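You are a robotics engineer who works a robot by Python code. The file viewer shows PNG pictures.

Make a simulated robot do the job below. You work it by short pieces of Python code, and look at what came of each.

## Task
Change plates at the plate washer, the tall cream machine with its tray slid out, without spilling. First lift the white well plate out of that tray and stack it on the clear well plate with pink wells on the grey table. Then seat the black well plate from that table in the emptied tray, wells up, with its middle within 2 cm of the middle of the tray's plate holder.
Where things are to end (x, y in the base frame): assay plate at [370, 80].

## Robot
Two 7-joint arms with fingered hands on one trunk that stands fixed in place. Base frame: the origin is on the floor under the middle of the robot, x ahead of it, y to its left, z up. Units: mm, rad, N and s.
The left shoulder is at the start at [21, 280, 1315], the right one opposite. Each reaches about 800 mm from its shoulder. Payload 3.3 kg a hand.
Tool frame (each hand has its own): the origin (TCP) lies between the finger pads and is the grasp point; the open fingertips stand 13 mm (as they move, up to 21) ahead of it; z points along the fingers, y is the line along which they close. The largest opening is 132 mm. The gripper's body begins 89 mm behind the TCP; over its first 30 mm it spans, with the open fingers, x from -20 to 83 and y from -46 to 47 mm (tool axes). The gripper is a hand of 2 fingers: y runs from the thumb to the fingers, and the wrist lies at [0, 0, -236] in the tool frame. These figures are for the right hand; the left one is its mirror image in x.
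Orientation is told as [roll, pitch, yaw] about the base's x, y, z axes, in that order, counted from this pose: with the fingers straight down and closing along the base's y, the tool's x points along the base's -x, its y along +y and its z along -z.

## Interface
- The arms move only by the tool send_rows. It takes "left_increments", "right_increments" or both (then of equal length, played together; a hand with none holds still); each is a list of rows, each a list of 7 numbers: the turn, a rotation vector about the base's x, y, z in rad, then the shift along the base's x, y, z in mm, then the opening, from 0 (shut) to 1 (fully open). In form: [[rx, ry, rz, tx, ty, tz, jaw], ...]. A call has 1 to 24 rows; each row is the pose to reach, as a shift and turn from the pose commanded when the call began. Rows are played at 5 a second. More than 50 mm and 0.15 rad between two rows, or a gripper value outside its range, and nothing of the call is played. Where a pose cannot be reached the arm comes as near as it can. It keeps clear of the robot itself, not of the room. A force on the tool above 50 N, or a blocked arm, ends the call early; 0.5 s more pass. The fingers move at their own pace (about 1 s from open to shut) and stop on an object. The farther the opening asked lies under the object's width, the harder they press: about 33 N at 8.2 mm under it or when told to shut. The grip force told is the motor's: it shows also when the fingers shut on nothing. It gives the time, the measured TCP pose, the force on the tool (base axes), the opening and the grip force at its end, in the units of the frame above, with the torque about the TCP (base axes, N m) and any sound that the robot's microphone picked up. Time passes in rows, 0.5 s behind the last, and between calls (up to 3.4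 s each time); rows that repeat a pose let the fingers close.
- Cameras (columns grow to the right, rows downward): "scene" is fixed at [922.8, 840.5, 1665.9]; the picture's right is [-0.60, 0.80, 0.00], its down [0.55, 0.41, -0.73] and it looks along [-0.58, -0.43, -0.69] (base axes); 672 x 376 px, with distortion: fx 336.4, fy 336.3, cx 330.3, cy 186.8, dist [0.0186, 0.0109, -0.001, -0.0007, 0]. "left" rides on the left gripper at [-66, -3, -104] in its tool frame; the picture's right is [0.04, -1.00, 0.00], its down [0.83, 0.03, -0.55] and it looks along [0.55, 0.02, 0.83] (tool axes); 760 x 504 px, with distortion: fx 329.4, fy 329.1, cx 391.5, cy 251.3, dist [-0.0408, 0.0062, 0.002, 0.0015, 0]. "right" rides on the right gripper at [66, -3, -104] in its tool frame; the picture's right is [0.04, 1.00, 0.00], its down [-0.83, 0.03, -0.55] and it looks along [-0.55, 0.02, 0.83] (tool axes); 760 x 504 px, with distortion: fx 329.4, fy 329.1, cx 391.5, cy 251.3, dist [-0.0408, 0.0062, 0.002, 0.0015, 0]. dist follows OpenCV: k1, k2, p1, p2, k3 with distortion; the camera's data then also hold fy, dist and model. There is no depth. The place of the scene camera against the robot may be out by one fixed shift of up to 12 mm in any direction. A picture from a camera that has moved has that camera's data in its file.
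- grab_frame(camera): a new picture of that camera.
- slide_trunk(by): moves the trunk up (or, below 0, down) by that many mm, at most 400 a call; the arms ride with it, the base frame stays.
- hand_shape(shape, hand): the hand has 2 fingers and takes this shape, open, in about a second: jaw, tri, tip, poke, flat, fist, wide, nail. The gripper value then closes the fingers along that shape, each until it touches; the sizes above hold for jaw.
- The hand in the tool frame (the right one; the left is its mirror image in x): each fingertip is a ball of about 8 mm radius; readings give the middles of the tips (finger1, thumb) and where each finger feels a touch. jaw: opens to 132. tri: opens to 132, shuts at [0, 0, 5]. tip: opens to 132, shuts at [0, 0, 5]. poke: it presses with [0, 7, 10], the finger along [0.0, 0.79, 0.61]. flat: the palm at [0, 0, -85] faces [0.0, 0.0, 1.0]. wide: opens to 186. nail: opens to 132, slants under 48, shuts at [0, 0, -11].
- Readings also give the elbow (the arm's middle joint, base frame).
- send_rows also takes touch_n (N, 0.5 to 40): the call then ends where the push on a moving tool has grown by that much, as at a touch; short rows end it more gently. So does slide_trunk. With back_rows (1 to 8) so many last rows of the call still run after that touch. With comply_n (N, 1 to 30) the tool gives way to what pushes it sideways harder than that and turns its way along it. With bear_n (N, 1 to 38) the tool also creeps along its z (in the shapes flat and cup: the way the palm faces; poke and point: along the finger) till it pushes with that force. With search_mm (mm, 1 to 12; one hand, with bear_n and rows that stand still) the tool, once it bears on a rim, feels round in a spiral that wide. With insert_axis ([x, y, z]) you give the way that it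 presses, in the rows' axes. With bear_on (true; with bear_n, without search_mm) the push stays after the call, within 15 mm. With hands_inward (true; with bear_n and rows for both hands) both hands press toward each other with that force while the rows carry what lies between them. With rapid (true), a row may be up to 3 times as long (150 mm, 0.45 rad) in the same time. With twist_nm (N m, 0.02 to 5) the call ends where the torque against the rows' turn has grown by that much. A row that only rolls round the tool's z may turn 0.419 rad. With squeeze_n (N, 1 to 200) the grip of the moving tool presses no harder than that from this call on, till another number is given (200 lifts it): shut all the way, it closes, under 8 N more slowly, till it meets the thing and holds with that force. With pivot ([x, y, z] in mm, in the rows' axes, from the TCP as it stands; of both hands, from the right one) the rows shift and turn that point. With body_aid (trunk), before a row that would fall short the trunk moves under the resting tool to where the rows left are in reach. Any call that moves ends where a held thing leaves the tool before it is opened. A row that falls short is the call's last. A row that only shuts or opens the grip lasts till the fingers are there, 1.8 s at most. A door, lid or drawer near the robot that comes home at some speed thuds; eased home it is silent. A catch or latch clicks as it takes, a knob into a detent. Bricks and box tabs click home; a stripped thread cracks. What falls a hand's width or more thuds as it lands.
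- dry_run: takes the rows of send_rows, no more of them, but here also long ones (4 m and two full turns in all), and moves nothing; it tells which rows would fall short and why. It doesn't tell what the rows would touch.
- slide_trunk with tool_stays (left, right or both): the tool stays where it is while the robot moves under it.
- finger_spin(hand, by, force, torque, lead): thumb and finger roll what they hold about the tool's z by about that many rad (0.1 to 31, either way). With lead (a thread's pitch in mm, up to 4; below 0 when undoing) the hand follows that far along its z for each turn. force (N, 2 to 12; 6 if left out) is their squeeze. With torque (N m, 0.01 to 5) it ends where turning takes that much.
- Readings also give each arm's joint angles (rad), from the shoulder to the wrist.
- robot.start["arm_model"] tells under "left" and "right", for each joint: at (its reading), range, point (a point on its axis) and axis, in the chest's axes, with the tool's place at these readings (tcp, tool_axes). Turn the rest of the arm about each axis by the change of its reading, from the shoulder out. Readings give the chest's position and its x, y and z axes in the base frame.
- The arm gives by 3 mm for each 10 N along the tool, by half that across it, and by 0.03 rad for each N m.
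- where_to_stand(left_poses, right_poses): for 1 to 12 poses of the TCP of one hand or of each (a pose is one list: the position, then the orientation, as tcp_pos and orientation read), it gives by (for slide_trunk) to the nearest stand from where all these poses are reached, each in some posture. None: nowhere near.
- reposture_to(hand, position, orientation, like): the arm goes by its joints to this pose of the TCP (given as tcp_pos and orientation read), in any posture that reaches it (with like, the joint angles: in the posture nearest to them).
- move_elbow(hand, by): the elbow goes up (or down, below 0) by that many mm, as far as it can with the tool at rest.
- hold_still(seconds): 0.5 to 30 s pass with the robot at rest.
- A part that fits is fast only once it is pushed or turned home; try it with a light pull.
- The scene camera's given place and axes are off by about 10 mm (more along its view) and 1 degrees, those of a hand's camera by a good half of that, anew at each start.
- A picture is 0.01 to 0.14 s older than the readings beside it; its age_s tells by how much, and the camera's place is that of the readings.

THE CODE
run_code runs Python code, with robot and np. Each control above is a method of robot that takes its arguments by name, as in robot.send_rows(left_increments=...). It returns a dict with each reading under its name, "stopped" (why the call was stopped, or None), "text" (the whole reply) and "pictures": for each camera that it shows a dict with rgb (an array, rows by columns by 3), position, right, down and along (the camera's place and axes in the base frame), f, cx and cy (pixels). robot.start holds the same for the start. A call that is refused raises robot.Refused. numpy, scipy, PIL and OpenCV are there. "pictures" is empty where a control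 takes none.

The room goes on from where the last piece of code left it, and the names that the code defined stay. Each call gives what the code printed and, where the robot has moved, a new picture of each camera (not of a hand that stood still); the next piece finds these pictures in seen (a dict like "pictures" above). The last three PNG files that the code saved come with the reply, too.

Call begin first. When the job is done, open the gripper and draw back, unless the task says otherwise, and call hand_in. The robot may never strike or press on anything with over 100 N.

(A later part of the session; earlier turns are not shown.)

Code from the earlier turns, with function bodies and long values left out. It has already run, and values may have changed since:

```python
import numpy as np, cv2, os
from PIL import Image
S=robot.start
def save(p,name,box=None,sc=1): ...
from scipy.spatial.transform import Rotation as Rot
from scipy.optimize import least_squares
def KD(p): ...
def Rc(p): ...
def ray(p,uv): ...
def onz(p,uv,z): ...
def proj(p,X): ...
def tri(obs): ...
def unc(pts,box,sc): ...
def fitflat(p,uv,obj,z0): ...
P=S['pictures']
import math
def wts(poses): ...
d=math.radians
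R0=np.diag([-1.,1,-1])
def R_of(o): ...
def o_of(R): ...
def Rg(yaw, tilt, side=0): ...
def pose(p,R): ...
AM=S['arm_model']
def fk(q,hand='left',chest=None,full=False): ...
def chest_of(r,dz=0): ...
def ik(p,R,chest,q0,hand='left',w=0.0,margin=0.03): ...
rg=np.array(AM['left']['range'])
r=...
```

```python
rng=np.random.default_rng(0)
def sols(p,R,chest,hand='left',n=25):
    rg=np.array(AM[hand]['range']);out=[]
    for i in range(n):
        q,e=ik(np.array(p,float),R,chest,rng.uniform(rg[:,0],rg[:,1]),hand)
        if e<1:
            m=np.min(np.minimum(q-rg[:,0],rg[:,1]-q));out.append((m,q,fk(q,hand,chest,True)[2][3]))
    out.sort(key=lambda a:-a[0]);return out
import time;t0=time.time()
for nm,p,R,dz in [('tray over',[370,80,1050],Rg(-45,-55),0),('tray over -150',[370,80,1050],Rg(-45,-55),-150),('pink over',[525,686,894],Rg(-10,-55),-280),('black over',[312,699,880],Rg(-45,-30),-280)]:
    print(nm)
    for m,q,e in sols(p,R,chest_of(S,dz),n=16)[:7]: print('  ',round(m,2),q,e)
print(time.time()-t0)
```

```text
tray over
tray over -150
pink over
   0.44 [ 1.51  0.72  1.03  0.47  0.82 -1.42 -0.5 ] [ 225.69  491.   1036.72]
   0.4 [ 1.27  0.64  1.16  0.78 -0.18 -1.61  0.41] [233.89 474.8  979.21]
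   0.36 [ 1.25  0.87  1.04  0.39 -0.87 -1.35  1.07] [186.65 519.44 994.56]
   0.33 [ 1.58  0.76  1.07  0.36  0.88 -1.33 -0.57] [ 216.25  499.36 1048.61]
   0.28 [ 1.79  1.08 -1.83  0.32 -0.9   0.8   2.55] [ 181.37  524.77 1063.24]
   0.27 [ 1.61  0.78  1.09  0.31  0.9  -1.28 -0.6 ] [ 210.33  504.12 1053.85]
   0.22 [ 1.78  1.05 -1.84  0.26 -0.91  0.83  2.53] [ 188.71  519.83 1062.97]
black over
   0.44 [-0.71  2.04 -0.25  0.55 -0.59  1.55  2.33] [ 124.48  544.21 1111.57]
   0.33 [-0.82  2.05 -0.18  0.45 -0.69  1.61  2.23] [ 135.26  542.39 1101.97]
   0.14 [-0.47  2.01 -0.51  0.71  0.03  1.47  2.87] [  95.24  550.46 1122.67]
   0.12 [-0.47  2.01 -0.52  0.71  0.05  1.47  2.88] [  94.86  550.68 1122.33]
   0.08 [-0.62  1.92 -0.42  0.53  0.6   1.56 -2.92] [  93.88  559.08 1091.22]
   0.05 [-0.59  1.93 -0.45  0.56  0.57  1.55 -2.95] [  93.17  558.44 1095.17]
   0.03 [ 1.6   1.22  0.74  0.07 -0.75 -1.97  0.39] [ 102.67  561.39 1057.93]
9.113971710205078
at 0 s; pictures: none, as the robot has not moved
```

```python
PT={h:np.array(AM[h]['point']) for h in AM};AX={h:np.array(AM[h]['axis'])/np.linalg.norm(AM[h]['axis'],axis=1)[:,None] for h in AM}
def rod(a,th):
    K=np.array([[0,-a[2],a[1]],[a[2],0,-a[0]],[-a[1],a[0],0]]);return np.eye(3)+math.sin(th)*K+(1-math.cos(th))*K@K
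def fkj(q,hand,chest):
    m=AM[hand];t,R=chest[0].copy(),chest[1].copy();pts=np.zeros((7,3));axs=np.zeros((7,3))
    for i in range(7):
        p=PT[hand][i];a=AX[hand][i];pts[i]=R@p+t;axs[i]=R@a
        Ri=rod(a,q[i]-m['at'][i]);t=R@(p-Ri@p)+t;R=R@Ri
    tcp=R@np.array(m['tcp'])+t;Rt=R@np.array(m['tool_axes']).T
    J=np.r_[np.cross(axs,tcp-pts).T,300*axs.T]
    return tcp,Rt,pts,J
def ik(p,R,chest,q0,hand='left',margin=0.03,it=60):
    rg=np.array(AM[hand]['range']);lo,hi=rg[:,0]+margin,rg[:,1]-margin;q=np.clip(q0,lo,hi)
    for k in range(it):
        t,Rt,_,J=fkj(q,hand,chest)
        e=np.r_[p-t,300*cv2.Rodrigues(R@Rt.T)[0].ravel()];ne=np.linalg.norm(e)
        if ne<0.2:break
        act=np.ones(7)
        for _ in range(3):
            Ja=J*act;dq=Ja.T@np.linalg.solve(Ja@Ja.T+(20+ne*3)*np.eye(6),e)
            bad=((q<=lo+1e-9)&(dq<0))|((q>=hi-1e-9)&(dq>0))
            if not bad.any():break
            act[bad]=0
        dq*=min(1,0.5/max(1e-9,np.abs(dq).max()));q=np.clip(q+dq,lo,hi)
    return q,ne
t0=time.time()
for t in (45,55):
 for dz in (100,0,-150,-280):
  for nm,R in (('over',Rg(-45,-t)),('under',Rg(135,t))):
    s=sols([370,80,1050],R,chest_of(S,dz),n=40)
    print(t,dz,nm,len(s))
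    for m,q,e in s[:3]: print('  ',round(m,2),q,e)
print(time.time()-t0)
```

```text
45 100 over 13
   0.26 [ 0.31  0.49 -0.65  2.13 -0.98 -0.92  2.74] [ 122.97  402.47 1168.83]
   0.19 [ 0.44  0.59 -0.84  2.14 -0.84 -0.89  2.82] [ 144.83  425.22 1192.14]
   0.18 [ 0.13  0.2  -0.26  2.11 -1.29 -1.01  2.57] [  83.53  330.59 1133.41]
45 100 under 14
   0.38 [ 0.37  0.54 -0.74  2.14 -0.91 -0.9  -0.36] [ 133.76  414.76 1180.12]
   0.37 [ 0.46  0.6  -0.88  2.14 -0.82 -0.89 -0.31] [ 148.41  428.22 1196.14]
   0.36 [ 0.71  0.7  -1.23  2.15 -0.62 -0.85 -0.2 ] [ 184.45  448.69 1238.82]
45 0 over 10
   0.15 [ 1.34  0.66 -1.48  2.37 -1.05 -0.74 -2.51] [ 263.29  436.74 1259.52]
   0.14 [ 0.17 -0.02 -0.61  2.37  0.87 -1.82  0.64] [  93.26  259.58 1032.18]
   0.14 [ 1.65  0.63 -1.89  2.37 -0.72 -0.73 -2.49] [ 273.53  429.95 1325.79]
45 0 under 6
   0.15 [ 1.26  0.65 -1.37  2.37 -1.14 -0.74  0.63] [ 260.14  434.91 1243.2 ]
   0.14 [ 1.48  0.66 -1.66  2.37 -0.91 -0.74  0.64] [ 268.42  436.46 1289.05]
   0.11 [ 2.04  0.39 -2.46  2.37 -0.19 -0.73  0.69] [ 279.05  373.88 1419.31]
45 -150 over 7
   0.08 [ 1.96  0.63 -1.43  2.43 -1.2  -0.22 -2.05] [ 254.87  428.82 1262.58]
   0.06 [-1.1   2.51  1.6   2.43 -1.1  -0.22 -2.05] [ 246.01  430.16 1279.66]
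   0.03 [ 2.74  0.3  -2.53  2.43 -0.14 -0.23 -2.06] [ 154.57  352.14 1416.06]
45 -150 under 17
   0.09 [ 2.71  0.35 -2.47  2.43 -0.22 -0.23  1.08] [ 161.13  363.52 1408.92]
   0.09 [ 2.65  0.41 -2.38  2.43 -0.32 -0.23  1.08] [ 170.59  378.03 1397.74]
   0.09 [ 2.56  0.48 -2.24  2.43 -0.48 -0.23  1.08] [ 185.24  396.61 1378.64]
45 -280 over 14
   0.34 [ 2.38  0.63 -1.47  2.17 -1.12  0.23 -2.09] [ 194.2   430.2  1218.68]
   0.24 [ 2.29  0.62 -1.35  2.16 -1.23  0.21 -2.1 ] [ 208.66  427.36 1206.4 ]
   0.21 [ 2.76  0.59 -1.99  2.19 -0.68  0.28 -2.03] [ 130.45  420.66 1268.28]
45 -280 under 16
   0.33 [ 2.6   0.62 -1.78  2.18 -0.87  0.26  1.09] [ 157.18  428.93 1248.34]
   0.26 [ 2.31  0.62 -1.37  2.17 -1.21  0.22  1.04] [ 206.13  428.02 1208.56]
   0.15 [ 2.82  0.56 -2.08  2.19 -0.59  0.29  1.13] [ 118.74  414.99 1276.62]
55 100 over 8
   0.38 [ 0.07  0.53 -0.6   2.14 -0.51 -0.75  2.26] [  60.71  414.41 1157.56]
   0.37 [ 0.92  0.79 -1.82  2.14  0.19 -0.72  2.61] [ 195.83  468.72 1273.21]
   0.37 [ 0.95  0.79 -1.86  2.14  0.22 -0.72  2.62] [ 199.95  467.74 1277.08]
55 100 under 18
   0.4 [-0.13  0.05 -0.06  2.11 -1.01 -0.84 -1.13] [   9.44  295.03 1123.1 ]
   0.39 [-0.1   0.23 -0.24  2.12 -0.83 -0.8  -1.04] [  20.5   341.5  1128.81]
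   0.39 [-0.09  0.26 -0.27  2.12 -0.8  -0.79 -1.03] [  23.37  349.51 1130.62]
55 0 over 5
   0.11 [ 0.04 -0.21 -0.49  2.4   1.24 -1.71  0.03] [  56.85  207.34 1034.13]
   0.08 [-0.02 -0.33 -0.39  2.4   1.07 -1.71  0.03] [  42.17  177.72 1042.14]
   0.03 [-0.04 -0.37 -0.35  2.4   1.   -1.7   0.04] [  37.49  166.33 1046.42]
55 0 under 17
   0.11 [ 0.43  0.48 -0.48  2.4  -1.35 -0.87  0.03] [ 153.71  403.01 1084.11]
   0.11 [ 0.43  0.48 -0.49  2.4  -1.34 -0.87  0.03] [ 153.86  403.48 1084.45]
   0.11 [ 0.44  0.49 -0.5   2.4  -1.32 -0.87  0.03] [ 154.86  406.44 1086.62]
55 -150 over 0
55 -150 under 0
55 -280 over 8
   0.17 [ 2.13  0.7  -1.17  2.35 -1.25  0.01 -2.04] [ 220.67  447.91 1170.28]
   0.16 [-0.78  2.4   1.65  2.35 -1.01  0.02 -2.03] [ 186.05  456.56 1201.99]
   0.04 [ 1.99  0.64 -0.97  2.34 -1.42 -0.   -2.05] [ 243.02  435.26 1148.88]
55 -280 under 10
   0.16 [ 2.3   0.73 -1.41  2.35 -1.07  0.02  1.11] [ 194.34  455.54 1194.63]
   0.16 [ 2.5   0.74 -1.68  2.35 -0.87  0.02  1.12] [ 165.55  456.27 1220.31]
   0.14 [ 2.06  0.67 -1.08  2.35 -1.33  0.    1.1 ] [ 230.64  443.04 1160.85]
24.540767431259155
at 0 s; pictures: none, as the robot has not moved
```

```python
from scipy.spatial.transform import Slerp
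ST={'r':S,'jaw':{'left':1.0,'right':1.0}}
def upd(r):
    ST['r']={**ST['r'],**{k:v for k,v in r.items()}};return r
def cur(h='left'):
    r=ST['r'];return np.array(r[h+'_tcp_pos'],float),R_of(r[h+'_orientation'])
def brief(r,h='left'):
    print('t',r.get('clock'),'stop',r['stopped'],'pos',r[h+'_tcp_pos'],'ori',np.degrees(r[h+'_orientation']),'F',r[h+'_ft_force'],'T',r[h+'_torque'],'open',r[h+'_opening'],'grip',r[h+'_gripper_force'],'\n   q',r[h+'_joint angles'],'elb',r[h+'_elbow'],'chest z',r['chest position'][2],{k:v for k,v in r.items() if 'sound' in k or 'touch' in k or 'heard' in k})
def rows_to(p,R,h='left',step=30,rstep=0.1,jaw=None,ease=True,n=None):
    p0,Rr=cur(h);dp=np.array(p,float)-p0;rv=Rot.from_matrix(R@Rr.T).as_rotvec() if R is not None else np.zeros(3)
    k=1.57 if ease else 1
    if n is None: n=max(1,int(np.ceil(k*max(np.linalg.norm(dp)/step,np.linalg.norm(rv)/rstep))))
    s=np.arange(1,n+1)/n
    if ease: s=(1-np.cos(np.pi*s))/2
    j=ST['jaw'][h] if jaw is None else jaw
    return [[*map(float,rv*a),*map(float,dp*a),float(j)] for a in s]
def dry(rows,h='left'):
    r=robot.dry_run(**{h+'_increments':rows});return r['text']
def send(rows,h='left',**kw):
    r=upd(robot.send_rows(**{h+'_increments':rows},**kw));ST['jaw'][h]=rows[-1][6];return r
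def move(p,R,h='left',step=30,rstep=0.1,jaw=None,ease=True,n=None,quiet=False,**kw):
    rows=rows_to(p,R,h,step,rstep,jaw,ease,n)
    base=np.zeros(6)
    while rows:
        c=rows[:24];rows=rows[24:]
        cc=[[*map(float,(Rot.from_rotvec(x[:3])*Rot.from_rotvec(base[:3]).inv()).as_rotvec()),*map(float,np.array(x[3:6])-base[3:]),x[6]] for x in c]
        r=send(cc,h,**kw);base=np.array(c[-1][:6])
        if r['stopped']:break
    if not quiet: brief(r,h)
    return r
rows=rows_to([400,450,1300],Rg(80,40),step=45,rstep=.14)
print(len(rows),dry(rows))
```

```text
18 left hand would fall short: row 3, 4, 5, 6, 7, 8, 9, 10, 11, 12, 13, 14, 15, 16, 17, 18 (row 3: joint 2, 5 at its end (1 is at the shoulder); short by 3.0 mm and 0.052 rad; another posture of the arm reaches the last pose; with body_aid the robot looks for a place from which the rows are in reach)
left fingertips at the last pose, as now bent (base frame): [[326.0, 458.0, 1298.0], [472.0, 432.0, 1297.0]]
at 0 s; pictures: scene
```

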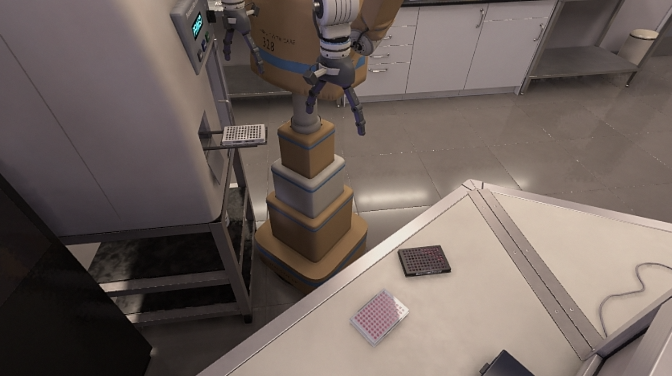

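```python
for p,R in [([430,400,1300],Rg(95,45)),([430,380,1300],Rg(110,50)),([450,380,1300],Rg(90,35))]:
    s=sols(p,R,chest_of(S),n=40);print(p,len(s))
    for m,q,e in s[:6]: print('  ',round(m,2),q,e)
```

```text
[430, 400, 1300] 12
   0.29 [-0.67  2.28  0.23  0.99  0.64  1.65  0.4 ] [ 165.32  498.33 1448.64]
   0.27 [-0.63  2.29  0.19  1.03  0.48  1.62  0.26] [ 160.88  495.79 1457.18]
   0.25 [-0.58  2.32  0.18  1.07  0.23  1.6   0.03] [ 157.07  491.48 1466.96]
   0.24 [-0.57  2.33  0.18  1.08  0.1   1.6  -0.08] [ 156.66  489.05 1470.63]
   0.22 [-0.57  2.35  0.2   1.08 -0.1   1.6  -0.25] [ 158.    485.04 1474.73]
   0.21 [-0.57  2.36  0.22  1.07 -0.23  1.6  -0.36] [ 160.21  481.98 1476.7 ]
[430, 380, 1300] 11
   0.39 [-0.35  2.17  0.31  1.41 -0.49  1.24 -0.27] [ 106.59  516.45 1466.89]
   0.33 [-0.29  2.23  0.08  1.44 -0.05  1.25  0.01] [ 102.24  509.62 1479.21]
   0.23 [-0.36  2.33 -0.18  1.38  0.68  1.22  0.48] [ 118.28  494.89 1490.06]
   0.23 [-0.36  2.33 -0.18  1.38  0.68  1.22  0.48] [ 118.28  494.89 1490.06]
   0.17 [-0.48  2.39 -0.29  1.25  1.16  1.16  0.81] [ 142.58  484.92 1486.84]
   0.06 [ 2.43  1.01 -2.14  1.14 -1.41  1.09 -0.91] [ 148.76  514.87 1437.05]
[450, 380, 1300] 18
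   0.16 [-0.88  2.41  0.44  0.74  0.92  1.82  0.69] [ 212.41  466.97 1436.5 ]
   0.11 [-0.74  2.45  0.23  0.89  0.62  1.68  0.36] [ 196.83  461.47 1464.94]
   0.1 [-0.71  2.46  0.2   0.92  0.53  1.66  0.27] [ 193.85  459.24 1470.94]
   0.07 [-0.66  2.49  0.17  0.97  0.3   1.64  0.05] [ 189.42  453.72 1481.62]
   0.07 [-0.66  2.5   0.17  0.98  0.24  1.63  0.  ] [ 188.83  452.24 1483.73]
   0.05 [-1.    2.4   0.66  0.65  1.04  1.96  0.87] [ 224.29  466.09 1417.05]
at 0 s; pictures: none, as the robot has not moved
```

```python
def repo(p,R,like=None,h='left'):
    kw={} if like is None else {'like':[float(x) for x in like]}
    r=upd(robot.reposture_to(hand=h,position=[float(x) for x in p],orientation=[float(x) for x in o_of(R)],**kw));brief(r,h);return r
r=repo([430,430,1290],Rg(100,50),[-0.35,2.17,0.31,1.41,-0.49,1.24,-0.27])
print(r['text'])
```

```text
t 3.2 stop None pos [431.0, 429.8, 1289.3] ori [  0.17  49.96 100.21] F [0.1, 0.0, 0.4] T [0.0, 0.01, 0.0] open 131.9 grip 0.0 
   q [-0.565, 2.25, 0.218, 1.052, -0.204, 1.597, -0.323] elb [146.3, 502.7, 1458.6] chest z 1313.9 {}
clock: 3.2
left_tcp_pos: [431.0, 429.8, 1289.3]
left_orientation: [0.003, 0.872, 1.749]
left_ft_force: [0.1, 0.0, 0.4]
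left_torque: [0.0, 0.01, 0.0]
left_opening: 131.9
left_gripper_force: 0.0
left_shape: jaw
left_fingertips: [[0.4, 74.2, 5.6], [-0.3, -74.9, 4.7]]
left_joint angles: [-0.565, 2.25, 0.218, 1.052, -0.204, 1.597, -0.323]
left_elbow: [146.3, 502.7, 1458.6]
right_tcp_pos: [283.5, 23.7, 1245.5]
right_orientation: [-0.002, 0.0, 0.002]
right_ft_force: [-0.3, -0.5, 0.1]
right_torque: [-0.02, -0.02, 0.0]
right_opening: 131.9
right_gripper_force: 0.0
right_shape: jaw
right_fingertips: [[0.2, 74.3, 4.7], [0.6, -73.7, 5.0]]
right_joint angles: [2.609, -0.22, -1.873, 1.501, -1.012, 1.033, 1.871]
right_elbow: [171.6, -190.5, 1547.6]
trunk travel left (down, up): [-596.0, 165.0]
chest position: [4.6, 4.1, 1313.9]
chest axes: [[1.0, 0.0, -0.0083], [0.0, 1.0, -0.0026], [0.0083, 0.0026, 1.0]]
at 3 s; pictures: scene, left
```

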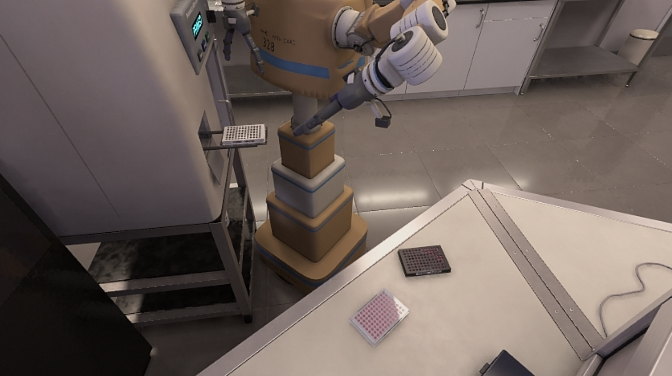

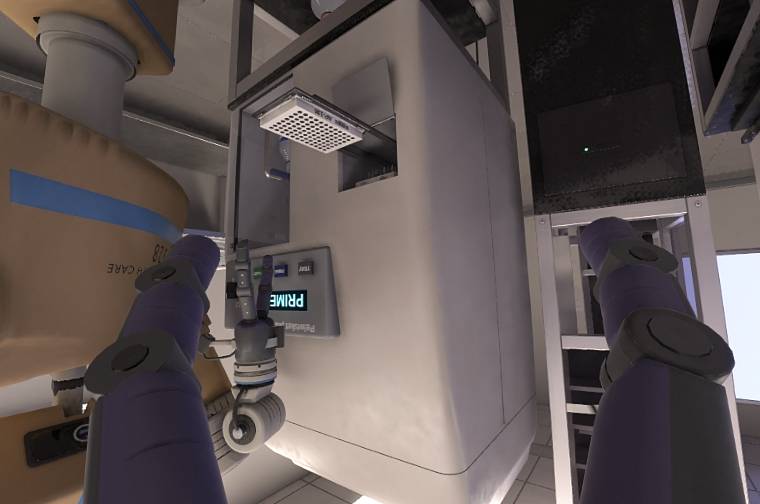

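```python
V1=seen['left']
im=Image.fromarray(V1['rgb']).rotate(180).resize((1520,1008),Image.LANCZOS);im.save('a.png')
n_=np.array([.7071,-.7071,0]);t_=np.array([.7071,.7071,0]);C0=np.array([370,80,0.])
def onplane(p,uv,dist):
    dd=ray(p,uv);o=np.array(p['position']);X=o+dd*((dist-(o-C0)@n_)/(dd@n_))[:,None];return X
for nm,uv,dist in [('bottom far',(240,112),113),('bottom near',(412,3),113),('seam near',(464,474),125),('seam far',(285,420),113),('panel a',(328,247),100),('panel b',(340,338),100),('panel c',(225,330),100),('door top',(290,243),113),('door top far',(236,249),113),('slot',(397,176),113),('slot',(337,192),113)]:
    X=onplane(V1,[uv],dist)[0];print(nm,X,'t',(X-C0)@t_)
save(V1,'b.png',(240,60,420,210),6)
```

```text
bottom far [ 148.83 -300.97  832.36] t -425.7741077144883
bottom near [529.71  79.9  835.27] t 112.85511250534958
seam near [ 569.38  102.61 1555.89] t 156.96831495888418
seam far [ 294.62 -155.18 1559.39] t -219.59542602310583
panel a [ 387.5   -43.92 1227.61] t -75.24861740659632
panel b [ 406.97  -24.45 1385.58] t -47.71771313071698
panel c [ 128.92 -302.5  1393.31] t -440.9323677020692
door top [ 305.86 -143.95 1205.33] t -203.70950339140438
door top far [ 151.79 -298.02 1196.8 ] t -421.59077440744704
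slot [ 500.41   50.61 1126.5 ] t 71.43011945596724
slot [ 404.27  -45.53 1125.2 ] t -64.53042023404544
at 3 s; pictures: a.png, b.png
```

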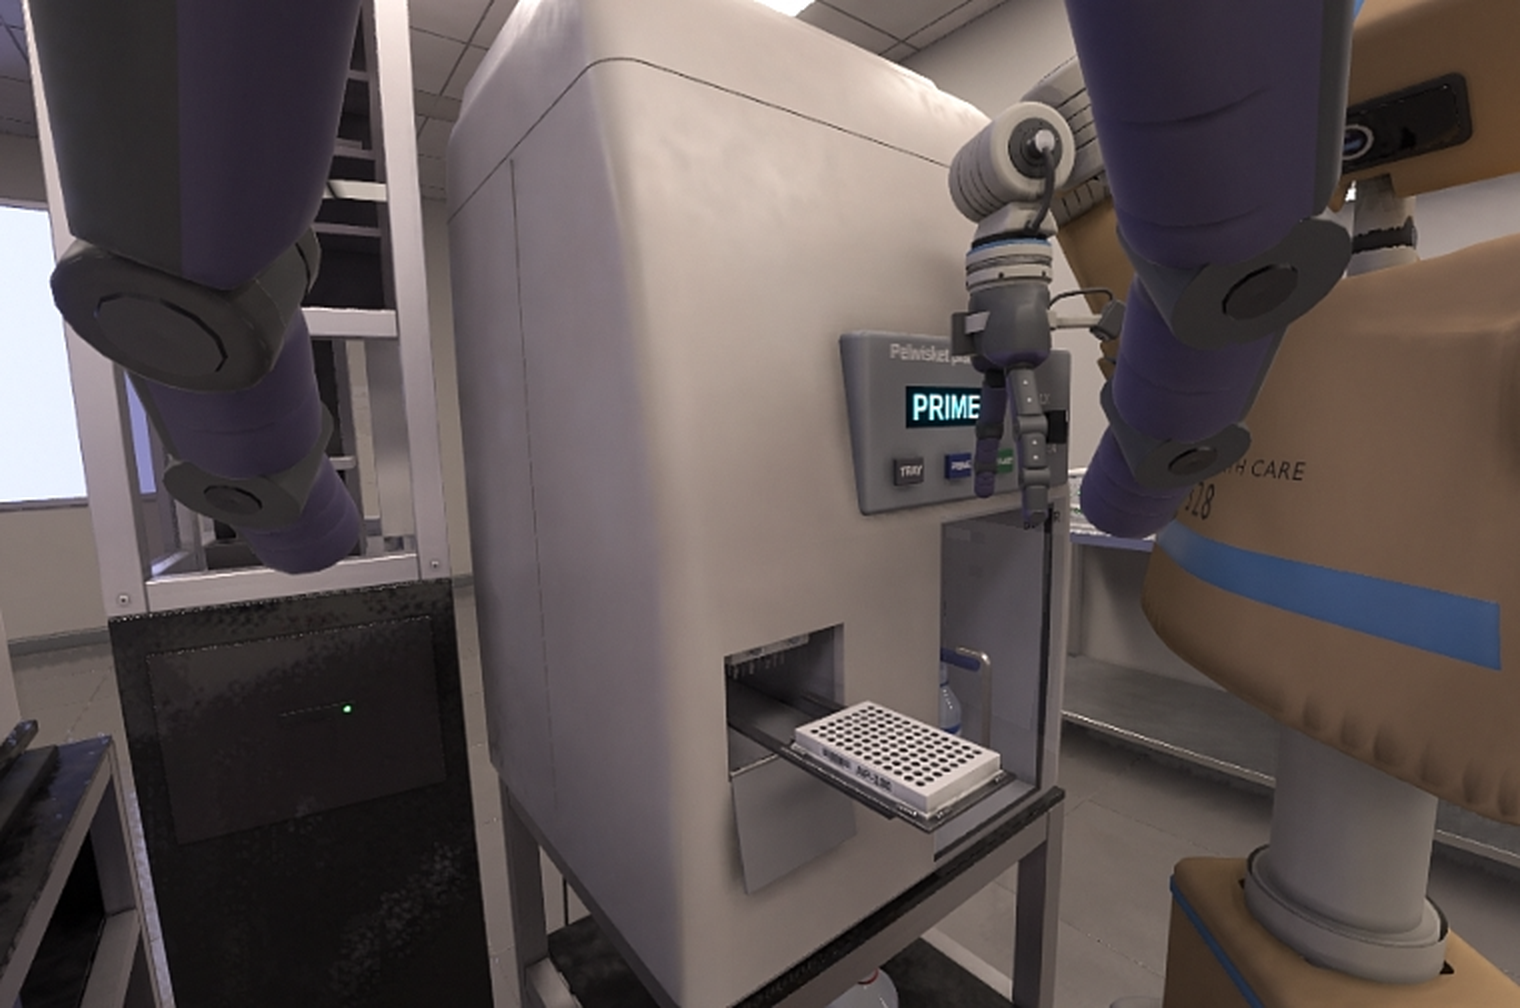

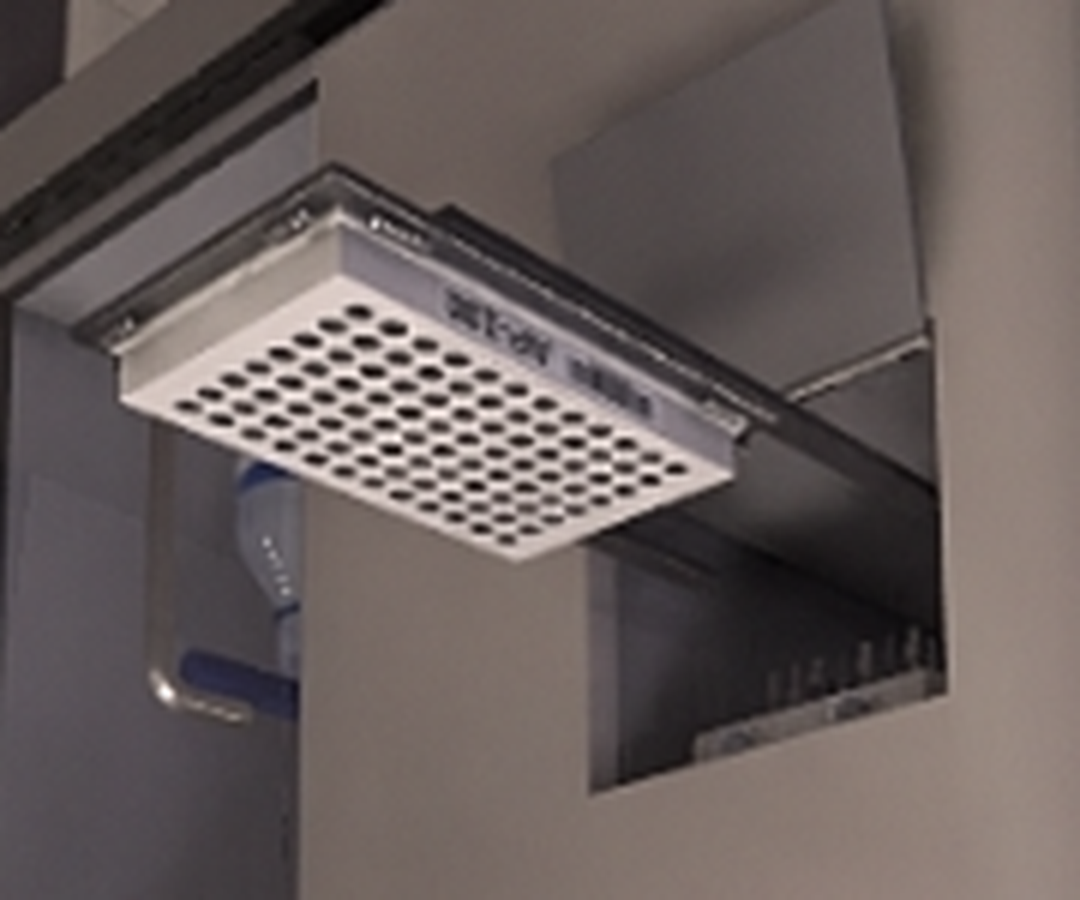

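```python
def boxd(X,lo,hi):
    L=np.c_[(X-C0)@n_,(X-C0)@t_,X[:,2]]
    dd=np.maximum(np.maximum(np.array(lo)-L,L-np.array(hi)),0);return np.linalg.norm(dd,axis=1)
def clear(X): return np.minimum(boxd(X,[113,-440,0],[700,140,1680]),boxd(X,[75,-445,1215],[120,-40,1400]))
def armpts(q,h,chest):
    t,R,pts,_=fkj(np.array(q),h,chest);segs=[pts[1],pts[3],pts[4],pts[5],t]
    return [np.linspace(segs[i],segs[i+1],8) for i in range(4)],t,R,pts
qr=np.array(ST['r']['right_joint angles'])
ways=[qr,[2.8,-0.22,-1.873,1.1,-1.012,1.033,1.871],[2.9,-0.22,-1.873,0.7,-1.012,0.6,1.871],[2.9,-0.1,-1.873,0.5,-0.6,0.3,1.871]]
for a,b_ in zip(ways[:-1],ways[1:]):
    for s in (0,.33,.66,1):
        q=np.array(a)*(1-s)+np.array(b_)*s
        A,t,R,pts=armpts(q,'right',chest_of(ST['r']))
        print(q,'elb',pts[3].round(),'wr',pts[5].round(),'tcp',t.round(),[int(clear(x).min()) for x in A],'lowered',[int(min(clear(x+[0,0,dz]).min() for dz in range(-330,1,30))) for x in A])
print(onz(P['scene'],[(230,95),(345,104),(520,93)],0))
```

```text
[ 2.61 -0.22 -1.87  1.5  -1.01  1.03  1.87] elb [ 171. -189. 1549.] wr [ 279.   21. 1484.] tcp [ 279.   20. 1247.] [52, 64, 128, 97] lowered [26, 26, 97, 97]
[ 2.67 -0.22 -1.87  1.37 -1.01  1.03  1.87] elb [ 156. -189. 1558.] wr [ 280.   20. 1528.] tcp [ 305.   46. 1295.] [58, 74, 134, 96] lowered [36, 36, 96, 96]
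[ 2.74 -0.22 -1.87  1.24 -1.01  1.03  1.87] elb [ 140. -189. 1566.] wr [ 275.   15. 1574.] tcp [ 325.   67. 1349.] [63, 85, 134, 97] lowered [47, 47, 96, 96]
[ 2.8  -0.22 -1.87  1.1  -1.01  1.03  1.87] elb [ 123. -189. 1574.] wr [ 264.    6. 1620.] tcp [ 339.   82. 1410.] [67, 97, 136, 101] lowered [59, 59, 98, 98]
[ 2.8  -0.22 -1.87  1.1  -1.01  1.03  1.87] elb [ 123. -189. 1574.] wr [ 264.    6. 1620.] tcp [ 339.   82. 1410.] [67, 97, 136, 101] lowered [59, 59, 98, 98]
[ 2.83 -0.22 -1.87  0.97 -1.01  0.89  1.87] elb [ 115. -189. 1577.] wr [ 257.   -6. 1657.] tcp [ 379.   92. 1479.] [70, 103, 132, 115] lowered [65, 65, 94, 82]
[ 2.87 -0.22 -1.87  0.84 -1.01  0.75  1.87] elb [ 106. -189. 1580.] wr [ 246.  -22. 1691.] tcp [ 408.   87. 1558.] [72, 109, 129, 90] lowered [69, 71, 90, 65]
[ 2.9  -0.22 -1.87  0.7  -1.01  0.6   1.87] elb [  97. -189. 1583.] wr [ 232.  -42. 1724.] tcp [ 426.   66. 1643.] [74, 116, 132, 63] lowered [72, 78, 86, 43]
[ 2.9  -0.22 -1.87  0.7  -1.01  0.6   1.87] elb [  97. -189. 1583.] wr [ 232.  -42. 1724.] tcp [ 426.   66. 1643.] [74, 116, 132, 63] lowered [72, 78, 86, 43]
[ 2.9  -0.18 -1.87  0.63 -0.88  0.5   1.87] elb [  98. -200. 1586.] wr [ 230.  -63. 1750.] tcp [ 431.   57. 1718.] [72, 107, 130, 65] lowered [69, 69, 75, 31]
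[ 2.9  -0.14 -1.87  0.57 -0.74  0.4   1.87] elb [  98. -211. 1589.] wr [ 226.  -88. 1774.] tcp [ 426.   36. 1795.] [71, 99, 134, 122] lowered [61, 61, 72, 41]
[ 2.9  -0.1  -1.87  0.5  -0.6   0.3   1.87] elb [  99. -223. 1591.] wr [ 220. -117. 1797.] tcp [ 411.    1. 1871.] [69, 90, 132, 141] lowered [52, 52, 72, 28]
[[ -969.98 -1834.41     0.  ]
 [-1521.41  -804.14     0.  ]
 [-2748.97   497.13     0.  ]]
at 3 s; pictures: none, as the robot has not moved
```

```python
ways=[qr,[2.8,-0.22,-1.873,1.1,-1.012,1.033,1.871],[2.9,-0.1,-2.2,0.7,-0.8,0.7,1.871],[2.92,0.5,-2.45,0.6,-0.6,0.5,1.871],[2.92,1.0,-2.45,0.8,-0.6,0.5,1.871],[2.92,1.3,-2.45,1.0,-0.6,0.5,1.871]]
for a,b_ in zip(ways[:-1],ways[1:]):
    for s in (.33,.66,1):
        q=np.array(a)*(1-s)+np.array(b_)*s
        A,t,R,pts=armpts(q,'right',chest_of(ST['r'],140))
        print(q,'elb',pts[3].round(),'wr',pts[5].round(),'tcp',t.round(),[int(clear(x).min()) for x in A],'lowered',[int(min(clear(x+[0,0,dz]).min() for dz in range(-480,1,30))) for x in A])
r=upd(robot.slide_trunk(by=140));brief(r,'right');brief(r)
```

```text
[ 2.67 -0.22 -1.87  1.37 -1.01  1.03  1.87] elb [ 156. -189. 1698.] wr [ 280.   20. 1668.] tcp [ 305.   46. 1435.] [76, 76, 134, 103] lowered [36, 36, 96, 96]
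[ 2.74 -0.22 -1.87  1.24 -1.01  1.03  1.87] elb [ 140. -189. 1706.] wr [ 275.   15. 1714.] tcp [ 325.   67. 1489.] [88, 89, 138, 131] lowered [47, 47, 96, 96]
[ 2.8  -0.22 -1.87  1.1  -1.01  1.03  1.87] elb [ 123. -189. 1714.] wr [ 264.    6. 1760.] tcp [ 339.   82. 1550.] [98, 103, 158, 136] lowered [59, 59, 98, 98]
[ 2.83 -0.18 -1.98  0.97 -0.94  0.92  1.87] elb [ 119. -201. 1719.] wr [ 278.  -31. 1805.] tcp [ 406.   63. 1630.] [94, 100, 160, 75] lowered [54, 54, 61, 45]
[ 2.87 -0.14 -2.09  0.84 -0.87  0.81  1.87] elb [ 113. -213. 1725.] wr [ 282.  -75. 1849.] tcp [ 457.   22. 1724.] [90, 97, 181, 45] lowered [49, 49, 28, 0]
[ 2.9  -0.1  -2.2   0.7  -0.8   0.7   1.87] elb [ 107. -227. 1730.] wr [ 274. -125. 1892.] tcp [ 486.  -42. 1828.] [86, 95, 207, 147] lowered [43, 43, 9, 0]
[ 2.91  0.1  -2.28  0.67 -0.73  0.63  1.87] elb [ 108. -286. 1734.] wr [ 280. -237. 1919.] tcp [ 506. -174. 1895.] [52, 66, 212, 214] lowered [1, 0, 0, 0]
[ 2.91  0.3  -2.37  0.63 -0.67  0.57  1.87] elb [ 106. -345. 1727.] wr [ 277. -353. 1921.] tcp [ 512. -322. 1930.] [51, 66, 214, 240] lowered [41, 0, 0, 0]
[ 2.92  0.5  -2.45  0.6  -0.6   0.5   1.87] elb [ 101. -402. 1707.] wr [ 267. -470. 1897.] tcp [ 502. -480. 1928.] [81, 95, 196, 218] lowered [68, 40, 21, 0]
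[ 2.92  0.67 -2.45  0.67 -0.6   0.5   1.87] elb [  96. -444. 1684.] wr [ 270. -535. 1857.] tcp [ 505. -548. 1876.] [94, 121, 178, 183] lowered [76, 83, 65, 0]
[ 2.92  0.83 -2.45  0.73 -0.6   0.5   1.87] elb [  89. -481. 1654.] wr [ 269. -592. 1807.] tcp [ 505. -605. 1816.] [101, 145, 165, 133] lowered [80, 123, 106, 0]
[ 2.92  1.   -2.45  0.8  -0.6   0.5   1.87] elb [  81. -514. 1618.] wr [ 267. -641. 1749.] tcp [ 503. -652. 1749.] [103, 169, 158, 69] lowered [82, 159, 142, 0]
[ 2.92  1.1  -2.45  0.87 -0.6   0.5   1.87] elb [  75. -530. 1595.] wr [ 269. -660. 1713.] tcp [ 505. -663. 1706.] [103, 176, 158, 26] lowered [84, 173, 154, 0]
[ 2.92  1.2  -2.45  0.93 -0.6   0.5   1.87] elb [  70. -543. 1570.] wr [ 269. -674. 1675.] tcp [ 506. -670. 1664.] [103, 185, 164, 0] lowered [85, 185, 164, 0]
[ 2.92  1.3  -2.45  1.   -0.6   0.5   1.87] elb [  63. -554. 1543.] wr [ 270. -685. 1636.] tcp [ 505. -671. 1621.] [103, 195, 171, 0] lowered [87, 195, 171, 0]
t 5.4 stop None pos [282.4, 23.0, 1385.6] ori [-0.11  0.    0.11] F [0.1, -0.7, 0.7] T [0.0, 0.0, 0.01] open 131.9 grip 0.1 
   q [2.423, -0.241, -1.628, 1.37, -1.468, 0.86, 1.632] elb [200.6, -182.2, 1660.8] chest z 1454.7 {}
t 5.4 stop None pos [430.6, 431.3, 1428.0] ori [  0.29  49.96 100.32] F [1.2, -0.4, -0.3] T [0.02, 0.02, 0.02] open 131.9 grip 0.0 
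   q [-0.572, 2.227, 0.19, 1.061, 0.03, 1.592, -0.126] elb [141.9, 504.6, 1594.2] chest z 1454.7 {}
at 5 s; pictures: scene, right, left
```

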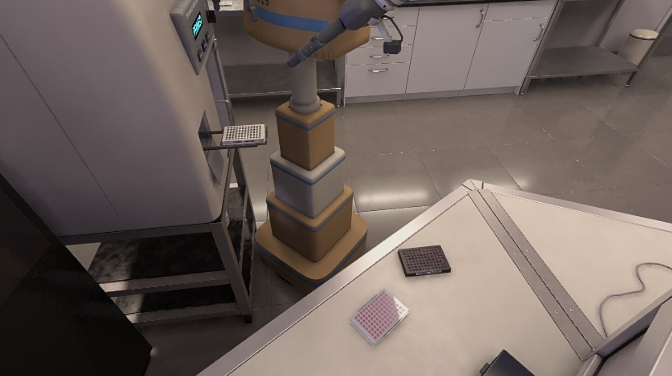

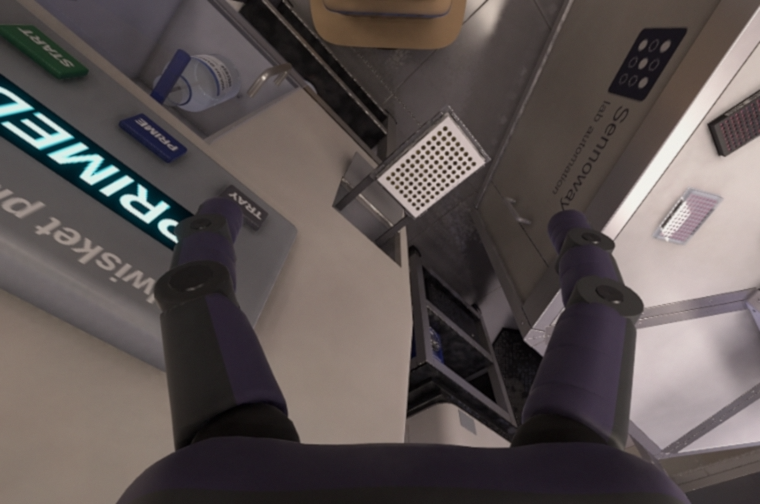

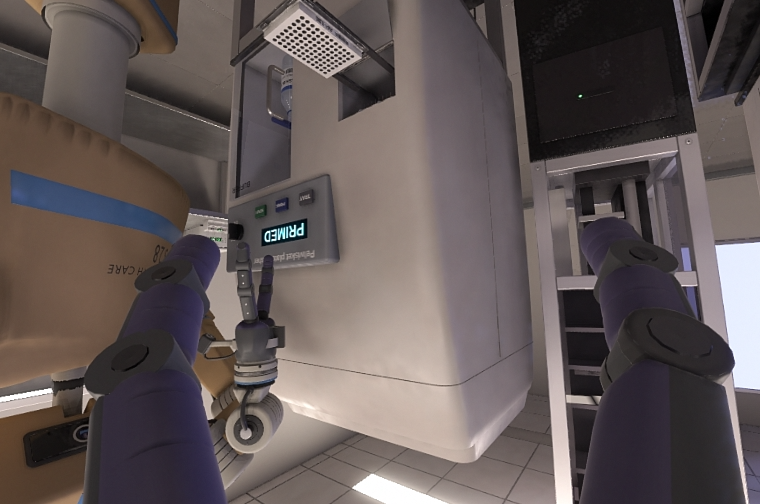

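```python
V2=seen['left'];VR2=seen['right']
print(r['text'])
for nm,a,b_ in [('panel lo near',(328,247),(327,175)),('panel hi near',(340,338),(339,262)),('tray btn',(306,268),(307,196)),('door top',(290,243),(291,178)),('slot near',(397,176),(395,96)),('slot far',(337,192),(338,121)),('seam near',(460,474),(456,385)),('knob',(232,290),(236,231))]:
    X,e=tri([(V1,np.array(a,float)),(V2,np.array(b_,float))]);print(nm,X,np.round(e,1),'n',round((X-C0)@n_),'t',round((X-C0)@t_))
print(onplane(V2,[(465,462),(400,444),(300,421),(456,385),(290,361),(228,272),(228,210)],113))
Image.fromarray(V2['rgb']).rotate(180).crop((380,0,760,320)).resize((1330,1120),Image.LANCZOS).save('a.png')
qr=np.array(ST['r']['right_joint angles'])
ways=[qr,[2.7,-0.24,-1.75,1.25,-1.2,0.9,1.7],[2.9,-0.1,-1.55,0.8,-1.2,0.5,1.7],[2.93,0.4,-1.3,0.7,-1.2,0.2,1.7],[2.93,0.9,-1.2,0.8,-1.2,0.2,1.7],[2.93,1.3,-1.2,1.0,-1.2,0.2,1.7]]
for a,b_ in zip(ways[:-1],ways[1:]):
    for s in (.33,.66,1):
        q=np.array(a)*(1-s)+np.array(b_)*s
        A,t,R,pts=armpts(q,'right',chest_of(ST['r']))
        print(q,'elb',pts[3].round(),'wr',pts[5].round(),'tcp',t.round(),[int(clear(x).min()) for x in A],'lowered',[int(min(clear(x+[0,0,dz]).min() for dz in range(-480,1,30))) for x in A])
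```

```text
clock: 5.4
left_tcp_pos: [430.6, 431.3, 1428.0]
left_orientation: [0.005, 0.872, 1.751]
left_ft_force: [1.2, -0.4, -0.3]
left_torque: [0.02, 0.02, 0.02]
left_opening: 131.9
left_gripper_force: 0.0
left_shape: jaw
left_fingertips: [[0.4, 74.2, 5.6], [-0.3, -74.9, 4.7]]
left_joint angles: [-0.572, 2.227, 0.19, 1.061, 0.03, 1.592, -0.126]
left_elbow: [141.9, 504.6, 1594.2]
right_tcp_pos: [282.4, 23.0, 1385.6]
right_orientation: [-0.002, 0.0, 0.002]
right_ft_force: [0.1, -0.7, 0.7]
right_torque: [0.0, 0.0, 0.01]
right_opening: 131.9
right_gripper_force: 0.1
right_shape: jaw
right_fingertips: [[0.2, 74.3, 4.7], [0.6, -73.7, 5.0]]
right_joint angles: [2.423, -0.241, -1.628, 1.37, -1.468, 0.86, 1.632]
right_elbow: [200.6, -182.2, 1660.8]
trunk travel left (down, up): [-736.0, 25.0]
chest position: [4.9, 3.0, 1454.7]
chest axes: [[1.0, 0.0, -0.0032], [0.0, 1.0, -0.0028], [0.0032, 0.0028, 1.0]]
panel lo near [ 385.34  -68.58 1224.4 ] [0.6 0.6] n 116 t -94
panel hi near [ 406.23  -72.3  1392.27] [0.2 0.2] n 133 t -82
tray btn [ 344.89  -84.76 1261.8 ] [0.2 0.2] n 99 t -134
door top [ 305.29 -146.41 1204.97] [0.1 0.1] n 114 t -206
slot near [ 500.67   48.45 1125.74] [0.1 0.1] n 115 t 70
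slot far [ 404.99  -43.84 1125.73] [0.4 0.4] n 112 t -63
seam near [ 594.02   13.61 1604.91] [0. 0.] n 205 t 111
knob [ 157.67 -264.43 1297.94] [1.1 1. ] n 93 t -394
[[ 566.73  116.92 1672.88]
 [ 493.22   43.42 1675.41]
 [ 327.81 -122.   1691.8 ]
 [ 560.88  111.07 1575.74]
 [ 306.22 -143.59 1582.99]
 [ 124.72 -325.09 1392.51]
 [ 117.34 -332.47 1230.26]]
[ 2.51 -0.24 -1.67  1.33 -1.38  0.87  1.65] elb [ 185. -183. 1678.] wr [ 275.   21. 1650.] tcp [ 296.   35. 1415.] [57, 57, 138, 96] lowered [19, 19, 100, 95]
[ 2.61 -0.24 -1.71  1.29 -1.29  0.89  1.68] elb [ 165. -183. 1691.] wr [ 267.   22. 1677.] tcp [ 310.   51. 1446.] [72, 72, 144, 106] lowered [33, 33, 106, 96]
[ 2.7  -0.24 -1.75  1.25 -1.2   0.9   1.7 ] elb [ 144. -183. 1703.] wr [ 257.   23. 1705.] tcp [ 321.   65. 1482.] [89, 89, 154, 128] lowered [48, 48, 114, 98]
[ 2.77 -0.19 -1.68  1.1  -1.2   0.77  1.7 ] elb [ 127. -196. 1715.] wr [ 240.    3. 1767.] tcp [ 350.   89. 1576.] [92, 96, 173, 133] lowered [51, 51, 112, 98]
[ 2.83 -0.15 -1.62  0.95 -1.2   0.64  1.7 ] elb [ 109. -209. 1726.] wr [ 218.  -25. 1824.] tcp [ 364.   91. 1680.] [95, 104, 205, 124] lowered [55, 55, 108, 91]
[ 2.9  -0.1  -1.55  0.8  -1.2   0.5   1.7 ] elb [  89. -222. 1734.] wr [ 189.  -63. 1876.] tcp [ 364.   70. 1789.] [99, 111, 240, 154] lowered [59, 59, 101, 76]
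[ 2.91  0.07 -1.47  0.77 -1.2   0.4   1.7 ] elb [  85. -270. 1741.] wr [ 179. -141. 1914.] tcp [ 364.    0. 1872.] [76, 90, 250, 201] lowered [28, 28, 62, 22]
[ 2.92  0.23 -1.39  0.73 -1.2   0.3   1.7 ] elb [  80. -319. 1740.] wr [ 166. -226. 1937.] tcp [ 359.  -89. 1941.] [70, 84, 256, 259] lowered [42, 18, 40, 1]
[ 2.93  0.4  -1.3   0.7  -1.2   0.2   1.7 ] elb [  72. -368. 1730.] wr [ 150. -317. 1946.] tcp [ 348. -197. 1993.] [86, 100, 254, 265] lowered [71, 60, 0, 0]
[ 2.93  0.56 -1.27  0.73 -1.2   0.2   1.7 ] elb [  67. -413. 1712.] wr [ 140. -391. 1935.] tcp [ 338. -280. 2002.] [101, 126, 257, 260] lowered [79, 112, 55, 0]
[ 2.93  0.73 -1.23  0.77 -1.2   0.2   1.7 ] elb [  61. -454. 1687.] wr [ 128. -463. 1913.] tcp [ 324. -364. 2000.] [103, 155, 259, 259] lowered [83, 155, 115, 0]
[ 2.93  0.9  -1.2   0.8  -1.2   0.2   1.7 ] elb [  53. -491. 1655.] wr [ 112. -533. 1879.] tcp [ 306. -450. 1985.] [103, 187, 265, 258] lowered [85, 187, 175, 0]
[ 2.93  1.03 -1.2   0.87 -1.2   0.2   1.7 ] elb [  47. -516. 1626.] wr [ 101. -574. 1848.] tcp [ 297. -504. 1961.] [103, 209, 270, 253] lowered [87, 209, 212, 25]
[ 2.93  1.16 -1.2   0.93 -1.2   0.2   1.7 ] elb [  40. -537. 1595.] wr [  90. -610. 1812.] tcp [ 286. -556. 1932.] [103, 229, 279, 247] lowered [87, 229, 246, 68]
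[ 2.93  1.3  -1.2   1.   -1.2   0.2   1.7 ] elb [  33. -553. 1559.] wr [  77. -643. 1772.] tcp [ 274. -604. 1896.] [103, 246, 293, 240] lowered [87, 246, 278, 111]
at 5 s; pictures: a.png
```

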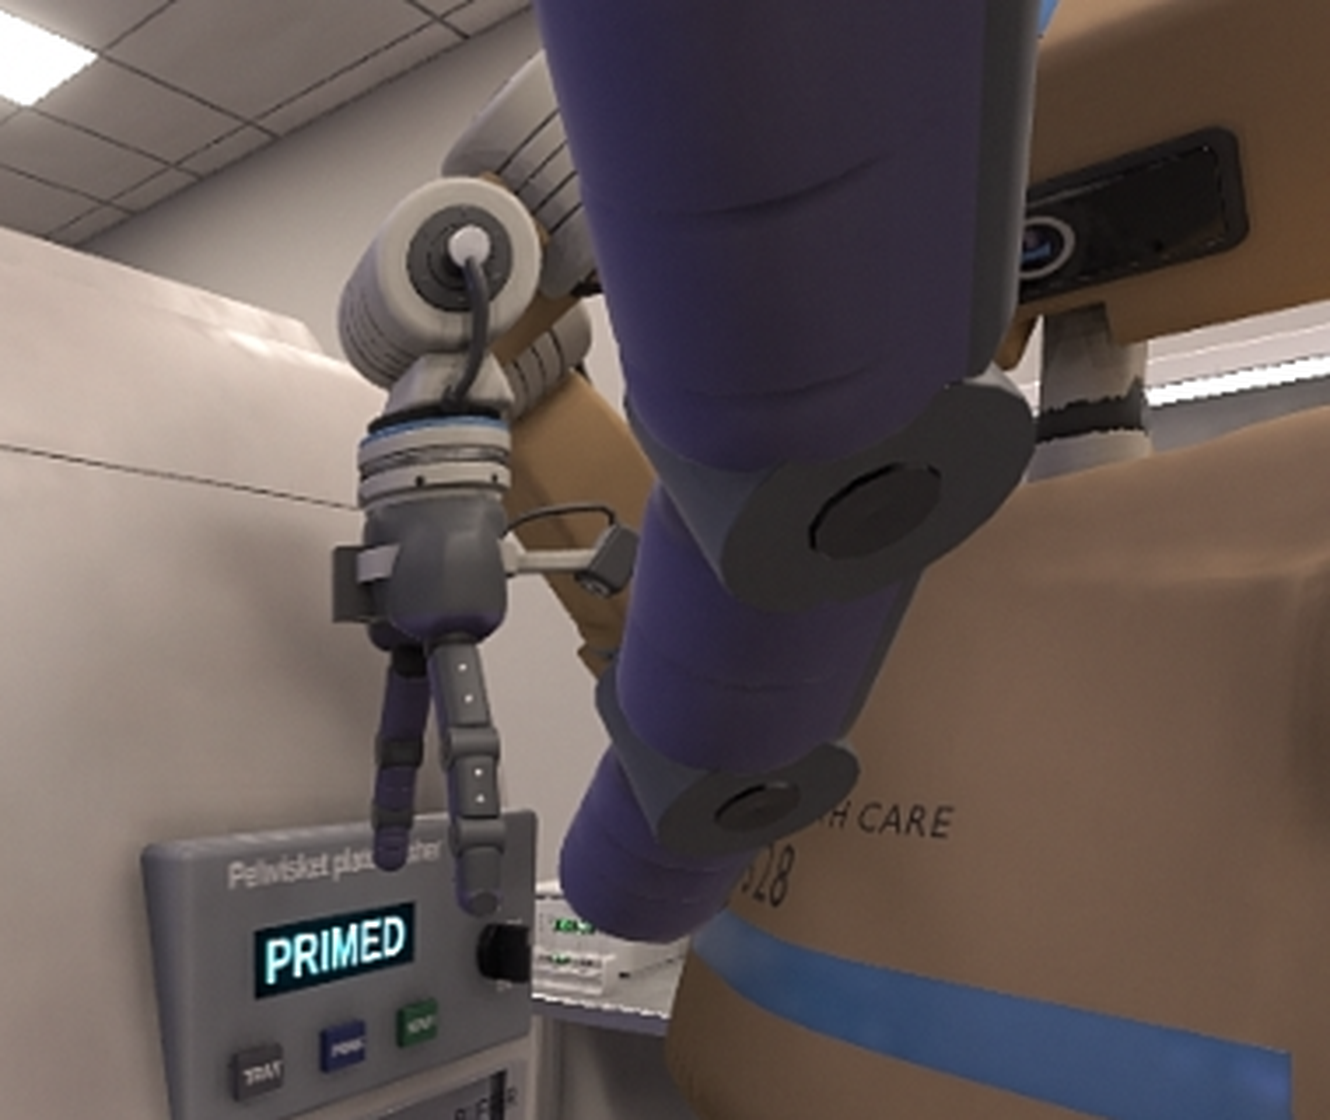

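```python
def clear(X):
    L=np.c_[(X-C0)@n_,(X-C0)@t_,X[:,2]]
    f=113+np.clip((L[:,2]-1300)*0.2,0,200)
    dd=np.c_[np.maximum(np.maximum(f-L[:,0],L[:,0]-750),0),np.maximum(np.maximum(-445-L[:,1],L[:,1]-140),0),np.maximum(L[:,2]-1770,0)]
    return np.minimum(np.linalg.norm(dd,axis=1),boxd(X,[85,-445,1215],[120,-70,1400]))
WR=[qr,[2.7,-0.24,-1.75,1.25,-1.2,0.9,1.7],[2.9,-0.1,-1.55,0.8,-1.2,0.5,1.7],[2.92,0.4,-1.2,0.7,-1.1,0.1,1.7],[2.92,0.9,-0.9,0.8,-1.0,0.0,1.7],[2.9,1.35,-0.8,1.1,-0.8,0.0,1.7]]
for a,b_ in zip(WR[:-1],WR[1:]):
    for s in (.5,1):
        q=np.array(a)*(1-s)+np.array(b_)*s
        A,t,R,pts=armpts(q,'right',chest_of(ST['r']))
        print(q,'elb',pts[3].round(),'wr',pts[5].round(),'tcp',t.round(),[int(clear(x).min()) for x in A],'lowered',[int(min(clear(x+[0,0,dz]).min() for dz in range(-480,1,30))) for x in A])
def goq(q,h):
    t,R,_,_=fkj(np.array(q),h,chest_of(ST['r']));return repo(t,R,q,h)
for q in WR[1:3]:
    r=goq(q,'right')
    if r['stopped'] or np.abs(np.array(r['right_joint angles'])-q).max()>0.35: break
VL=robot.grab_frame(camera='left')['pictures']['left'];Image.fromarray(VL['rgb']).rotate(180).save('a.png')
```

```text
[ 2.56 -0.24 -1.69  1.31 -1.33  0.88  1.67] elb [ 175. -183. 1685.] wr [ 271.   22. 1664.] tcp [ 304.   43. 1430.] [110, 141, 214, 110] lowered [36, 36, 113, 105]
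[ 2.7  -0.24 -1.75  1.25 -1.2   0.9   1.7 ] elb [ 144. -183. 1703.] wr [ 257.   23. 1705.] tcp [ 321.   65. 1482.] [110, 167, 233, 138] lowered [58, 58, 124, 111]
[ 2.8  -0.17 -1.65  1.02 -1.2   0.7   1.7 ] elb [ 118. -203. 1721.] wr [ 230.  -11. 1797.] tcp [ 359.   93. 1629.] [110, 175, 249, 195] lowered [63, 63, 120, 109]
[ 2.9  -0.1  -1.55  0.8  -1.2   0.5   1.7 ] elb [  89. -222. 1734.] wr [ 189.  -63. 1876.] tcp [ 364.   70. 1789.] [110, 184, 275, 208] lowered [69, 69, 111, 90]
[ 2.91  0.15 -1.38  0.75 -1.15  0.3   1.7 ] elb [  83. -296. 1741.] wr [ 166. -181. 1932.] tcp [ 351.  -34. 1932.] [110, 140, 256, 236] lowered [32, 32, 68, 54]
[ 2.92  0.4  -1.2   0.7  -1.1   0.1   1.7 ] elb [  72. -369. 1730.] wr [ 136. -314. 1955.] tcp [ 323. -196. 2038.] [110, 123, 222, 226] lowered [74, 67, 34, 2]
[ 2.92  0.65 -1.05  0.75 -1.05  0.05  1.7 ] elb [  62. -436. 1700.] wr [ 100. -431. 1939.] tcp [ 267. -336. 2076.] [110, 145, 212, 212] lowered [88, 138, 107, 0]
[ 2.92  0.9  -0.9   0.8  -1.    0.    1.7 ] elb [  47. -494. 1653.] wr [  54. -543. 1894.] tcp [ 196. -491. 2075.] [110, 188, 251, 249] lowered [91, 188, 218, 81]
[ 2.91  1.12 -0.85  0.95 -0.9   0.    1.7 ] elb [  36. -533. 1601.] wr [  13. -607. 1839.] tcp [ 124. -592. 2047.] [110, 224, 301, 297] lowered [94, 224, 293, 204]
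[ 2.9   1.35 -0.8   1.1  -0.8   0.    1.7 ] elb [  22. -559. 1542.] wr [ -33. -653. 1772.] tcp [  42. -677. 1995.] [110, 253, 358, 353] lowered [95, 253, 358, 322]
t 7.2 stop None pos [320.6, 65.2, 1481.5] ori [ 10.6  -16.1   -1.26] F [0.4, 0.3, -0.3] T [0.01, -0.01, 0.01] open 131.9 grip 0.0 
   q [2.686, -0.229, -1.695, 1.253, -1.271, 0.867, 1.674] elb [145.2, -183.3, 1702.3] chest z 1455.1 {}
t 9.3 stop None pos [364.2, 68.4, 1788.8] ori [ 63.08 -34.61 -36.55] F [-0.1, 0.6, -0.4] T [-0.01, 0.01, 0.01] open 131.9 grip 0.0 
   q [2.913, -0.089, -1.553, 0.805, -1.206, 0.515, 1.702] elb [84.5, -225.9, 1737.8] chest z 1453.4 {}
at 9 s; pictures: scene, right, a.png
```

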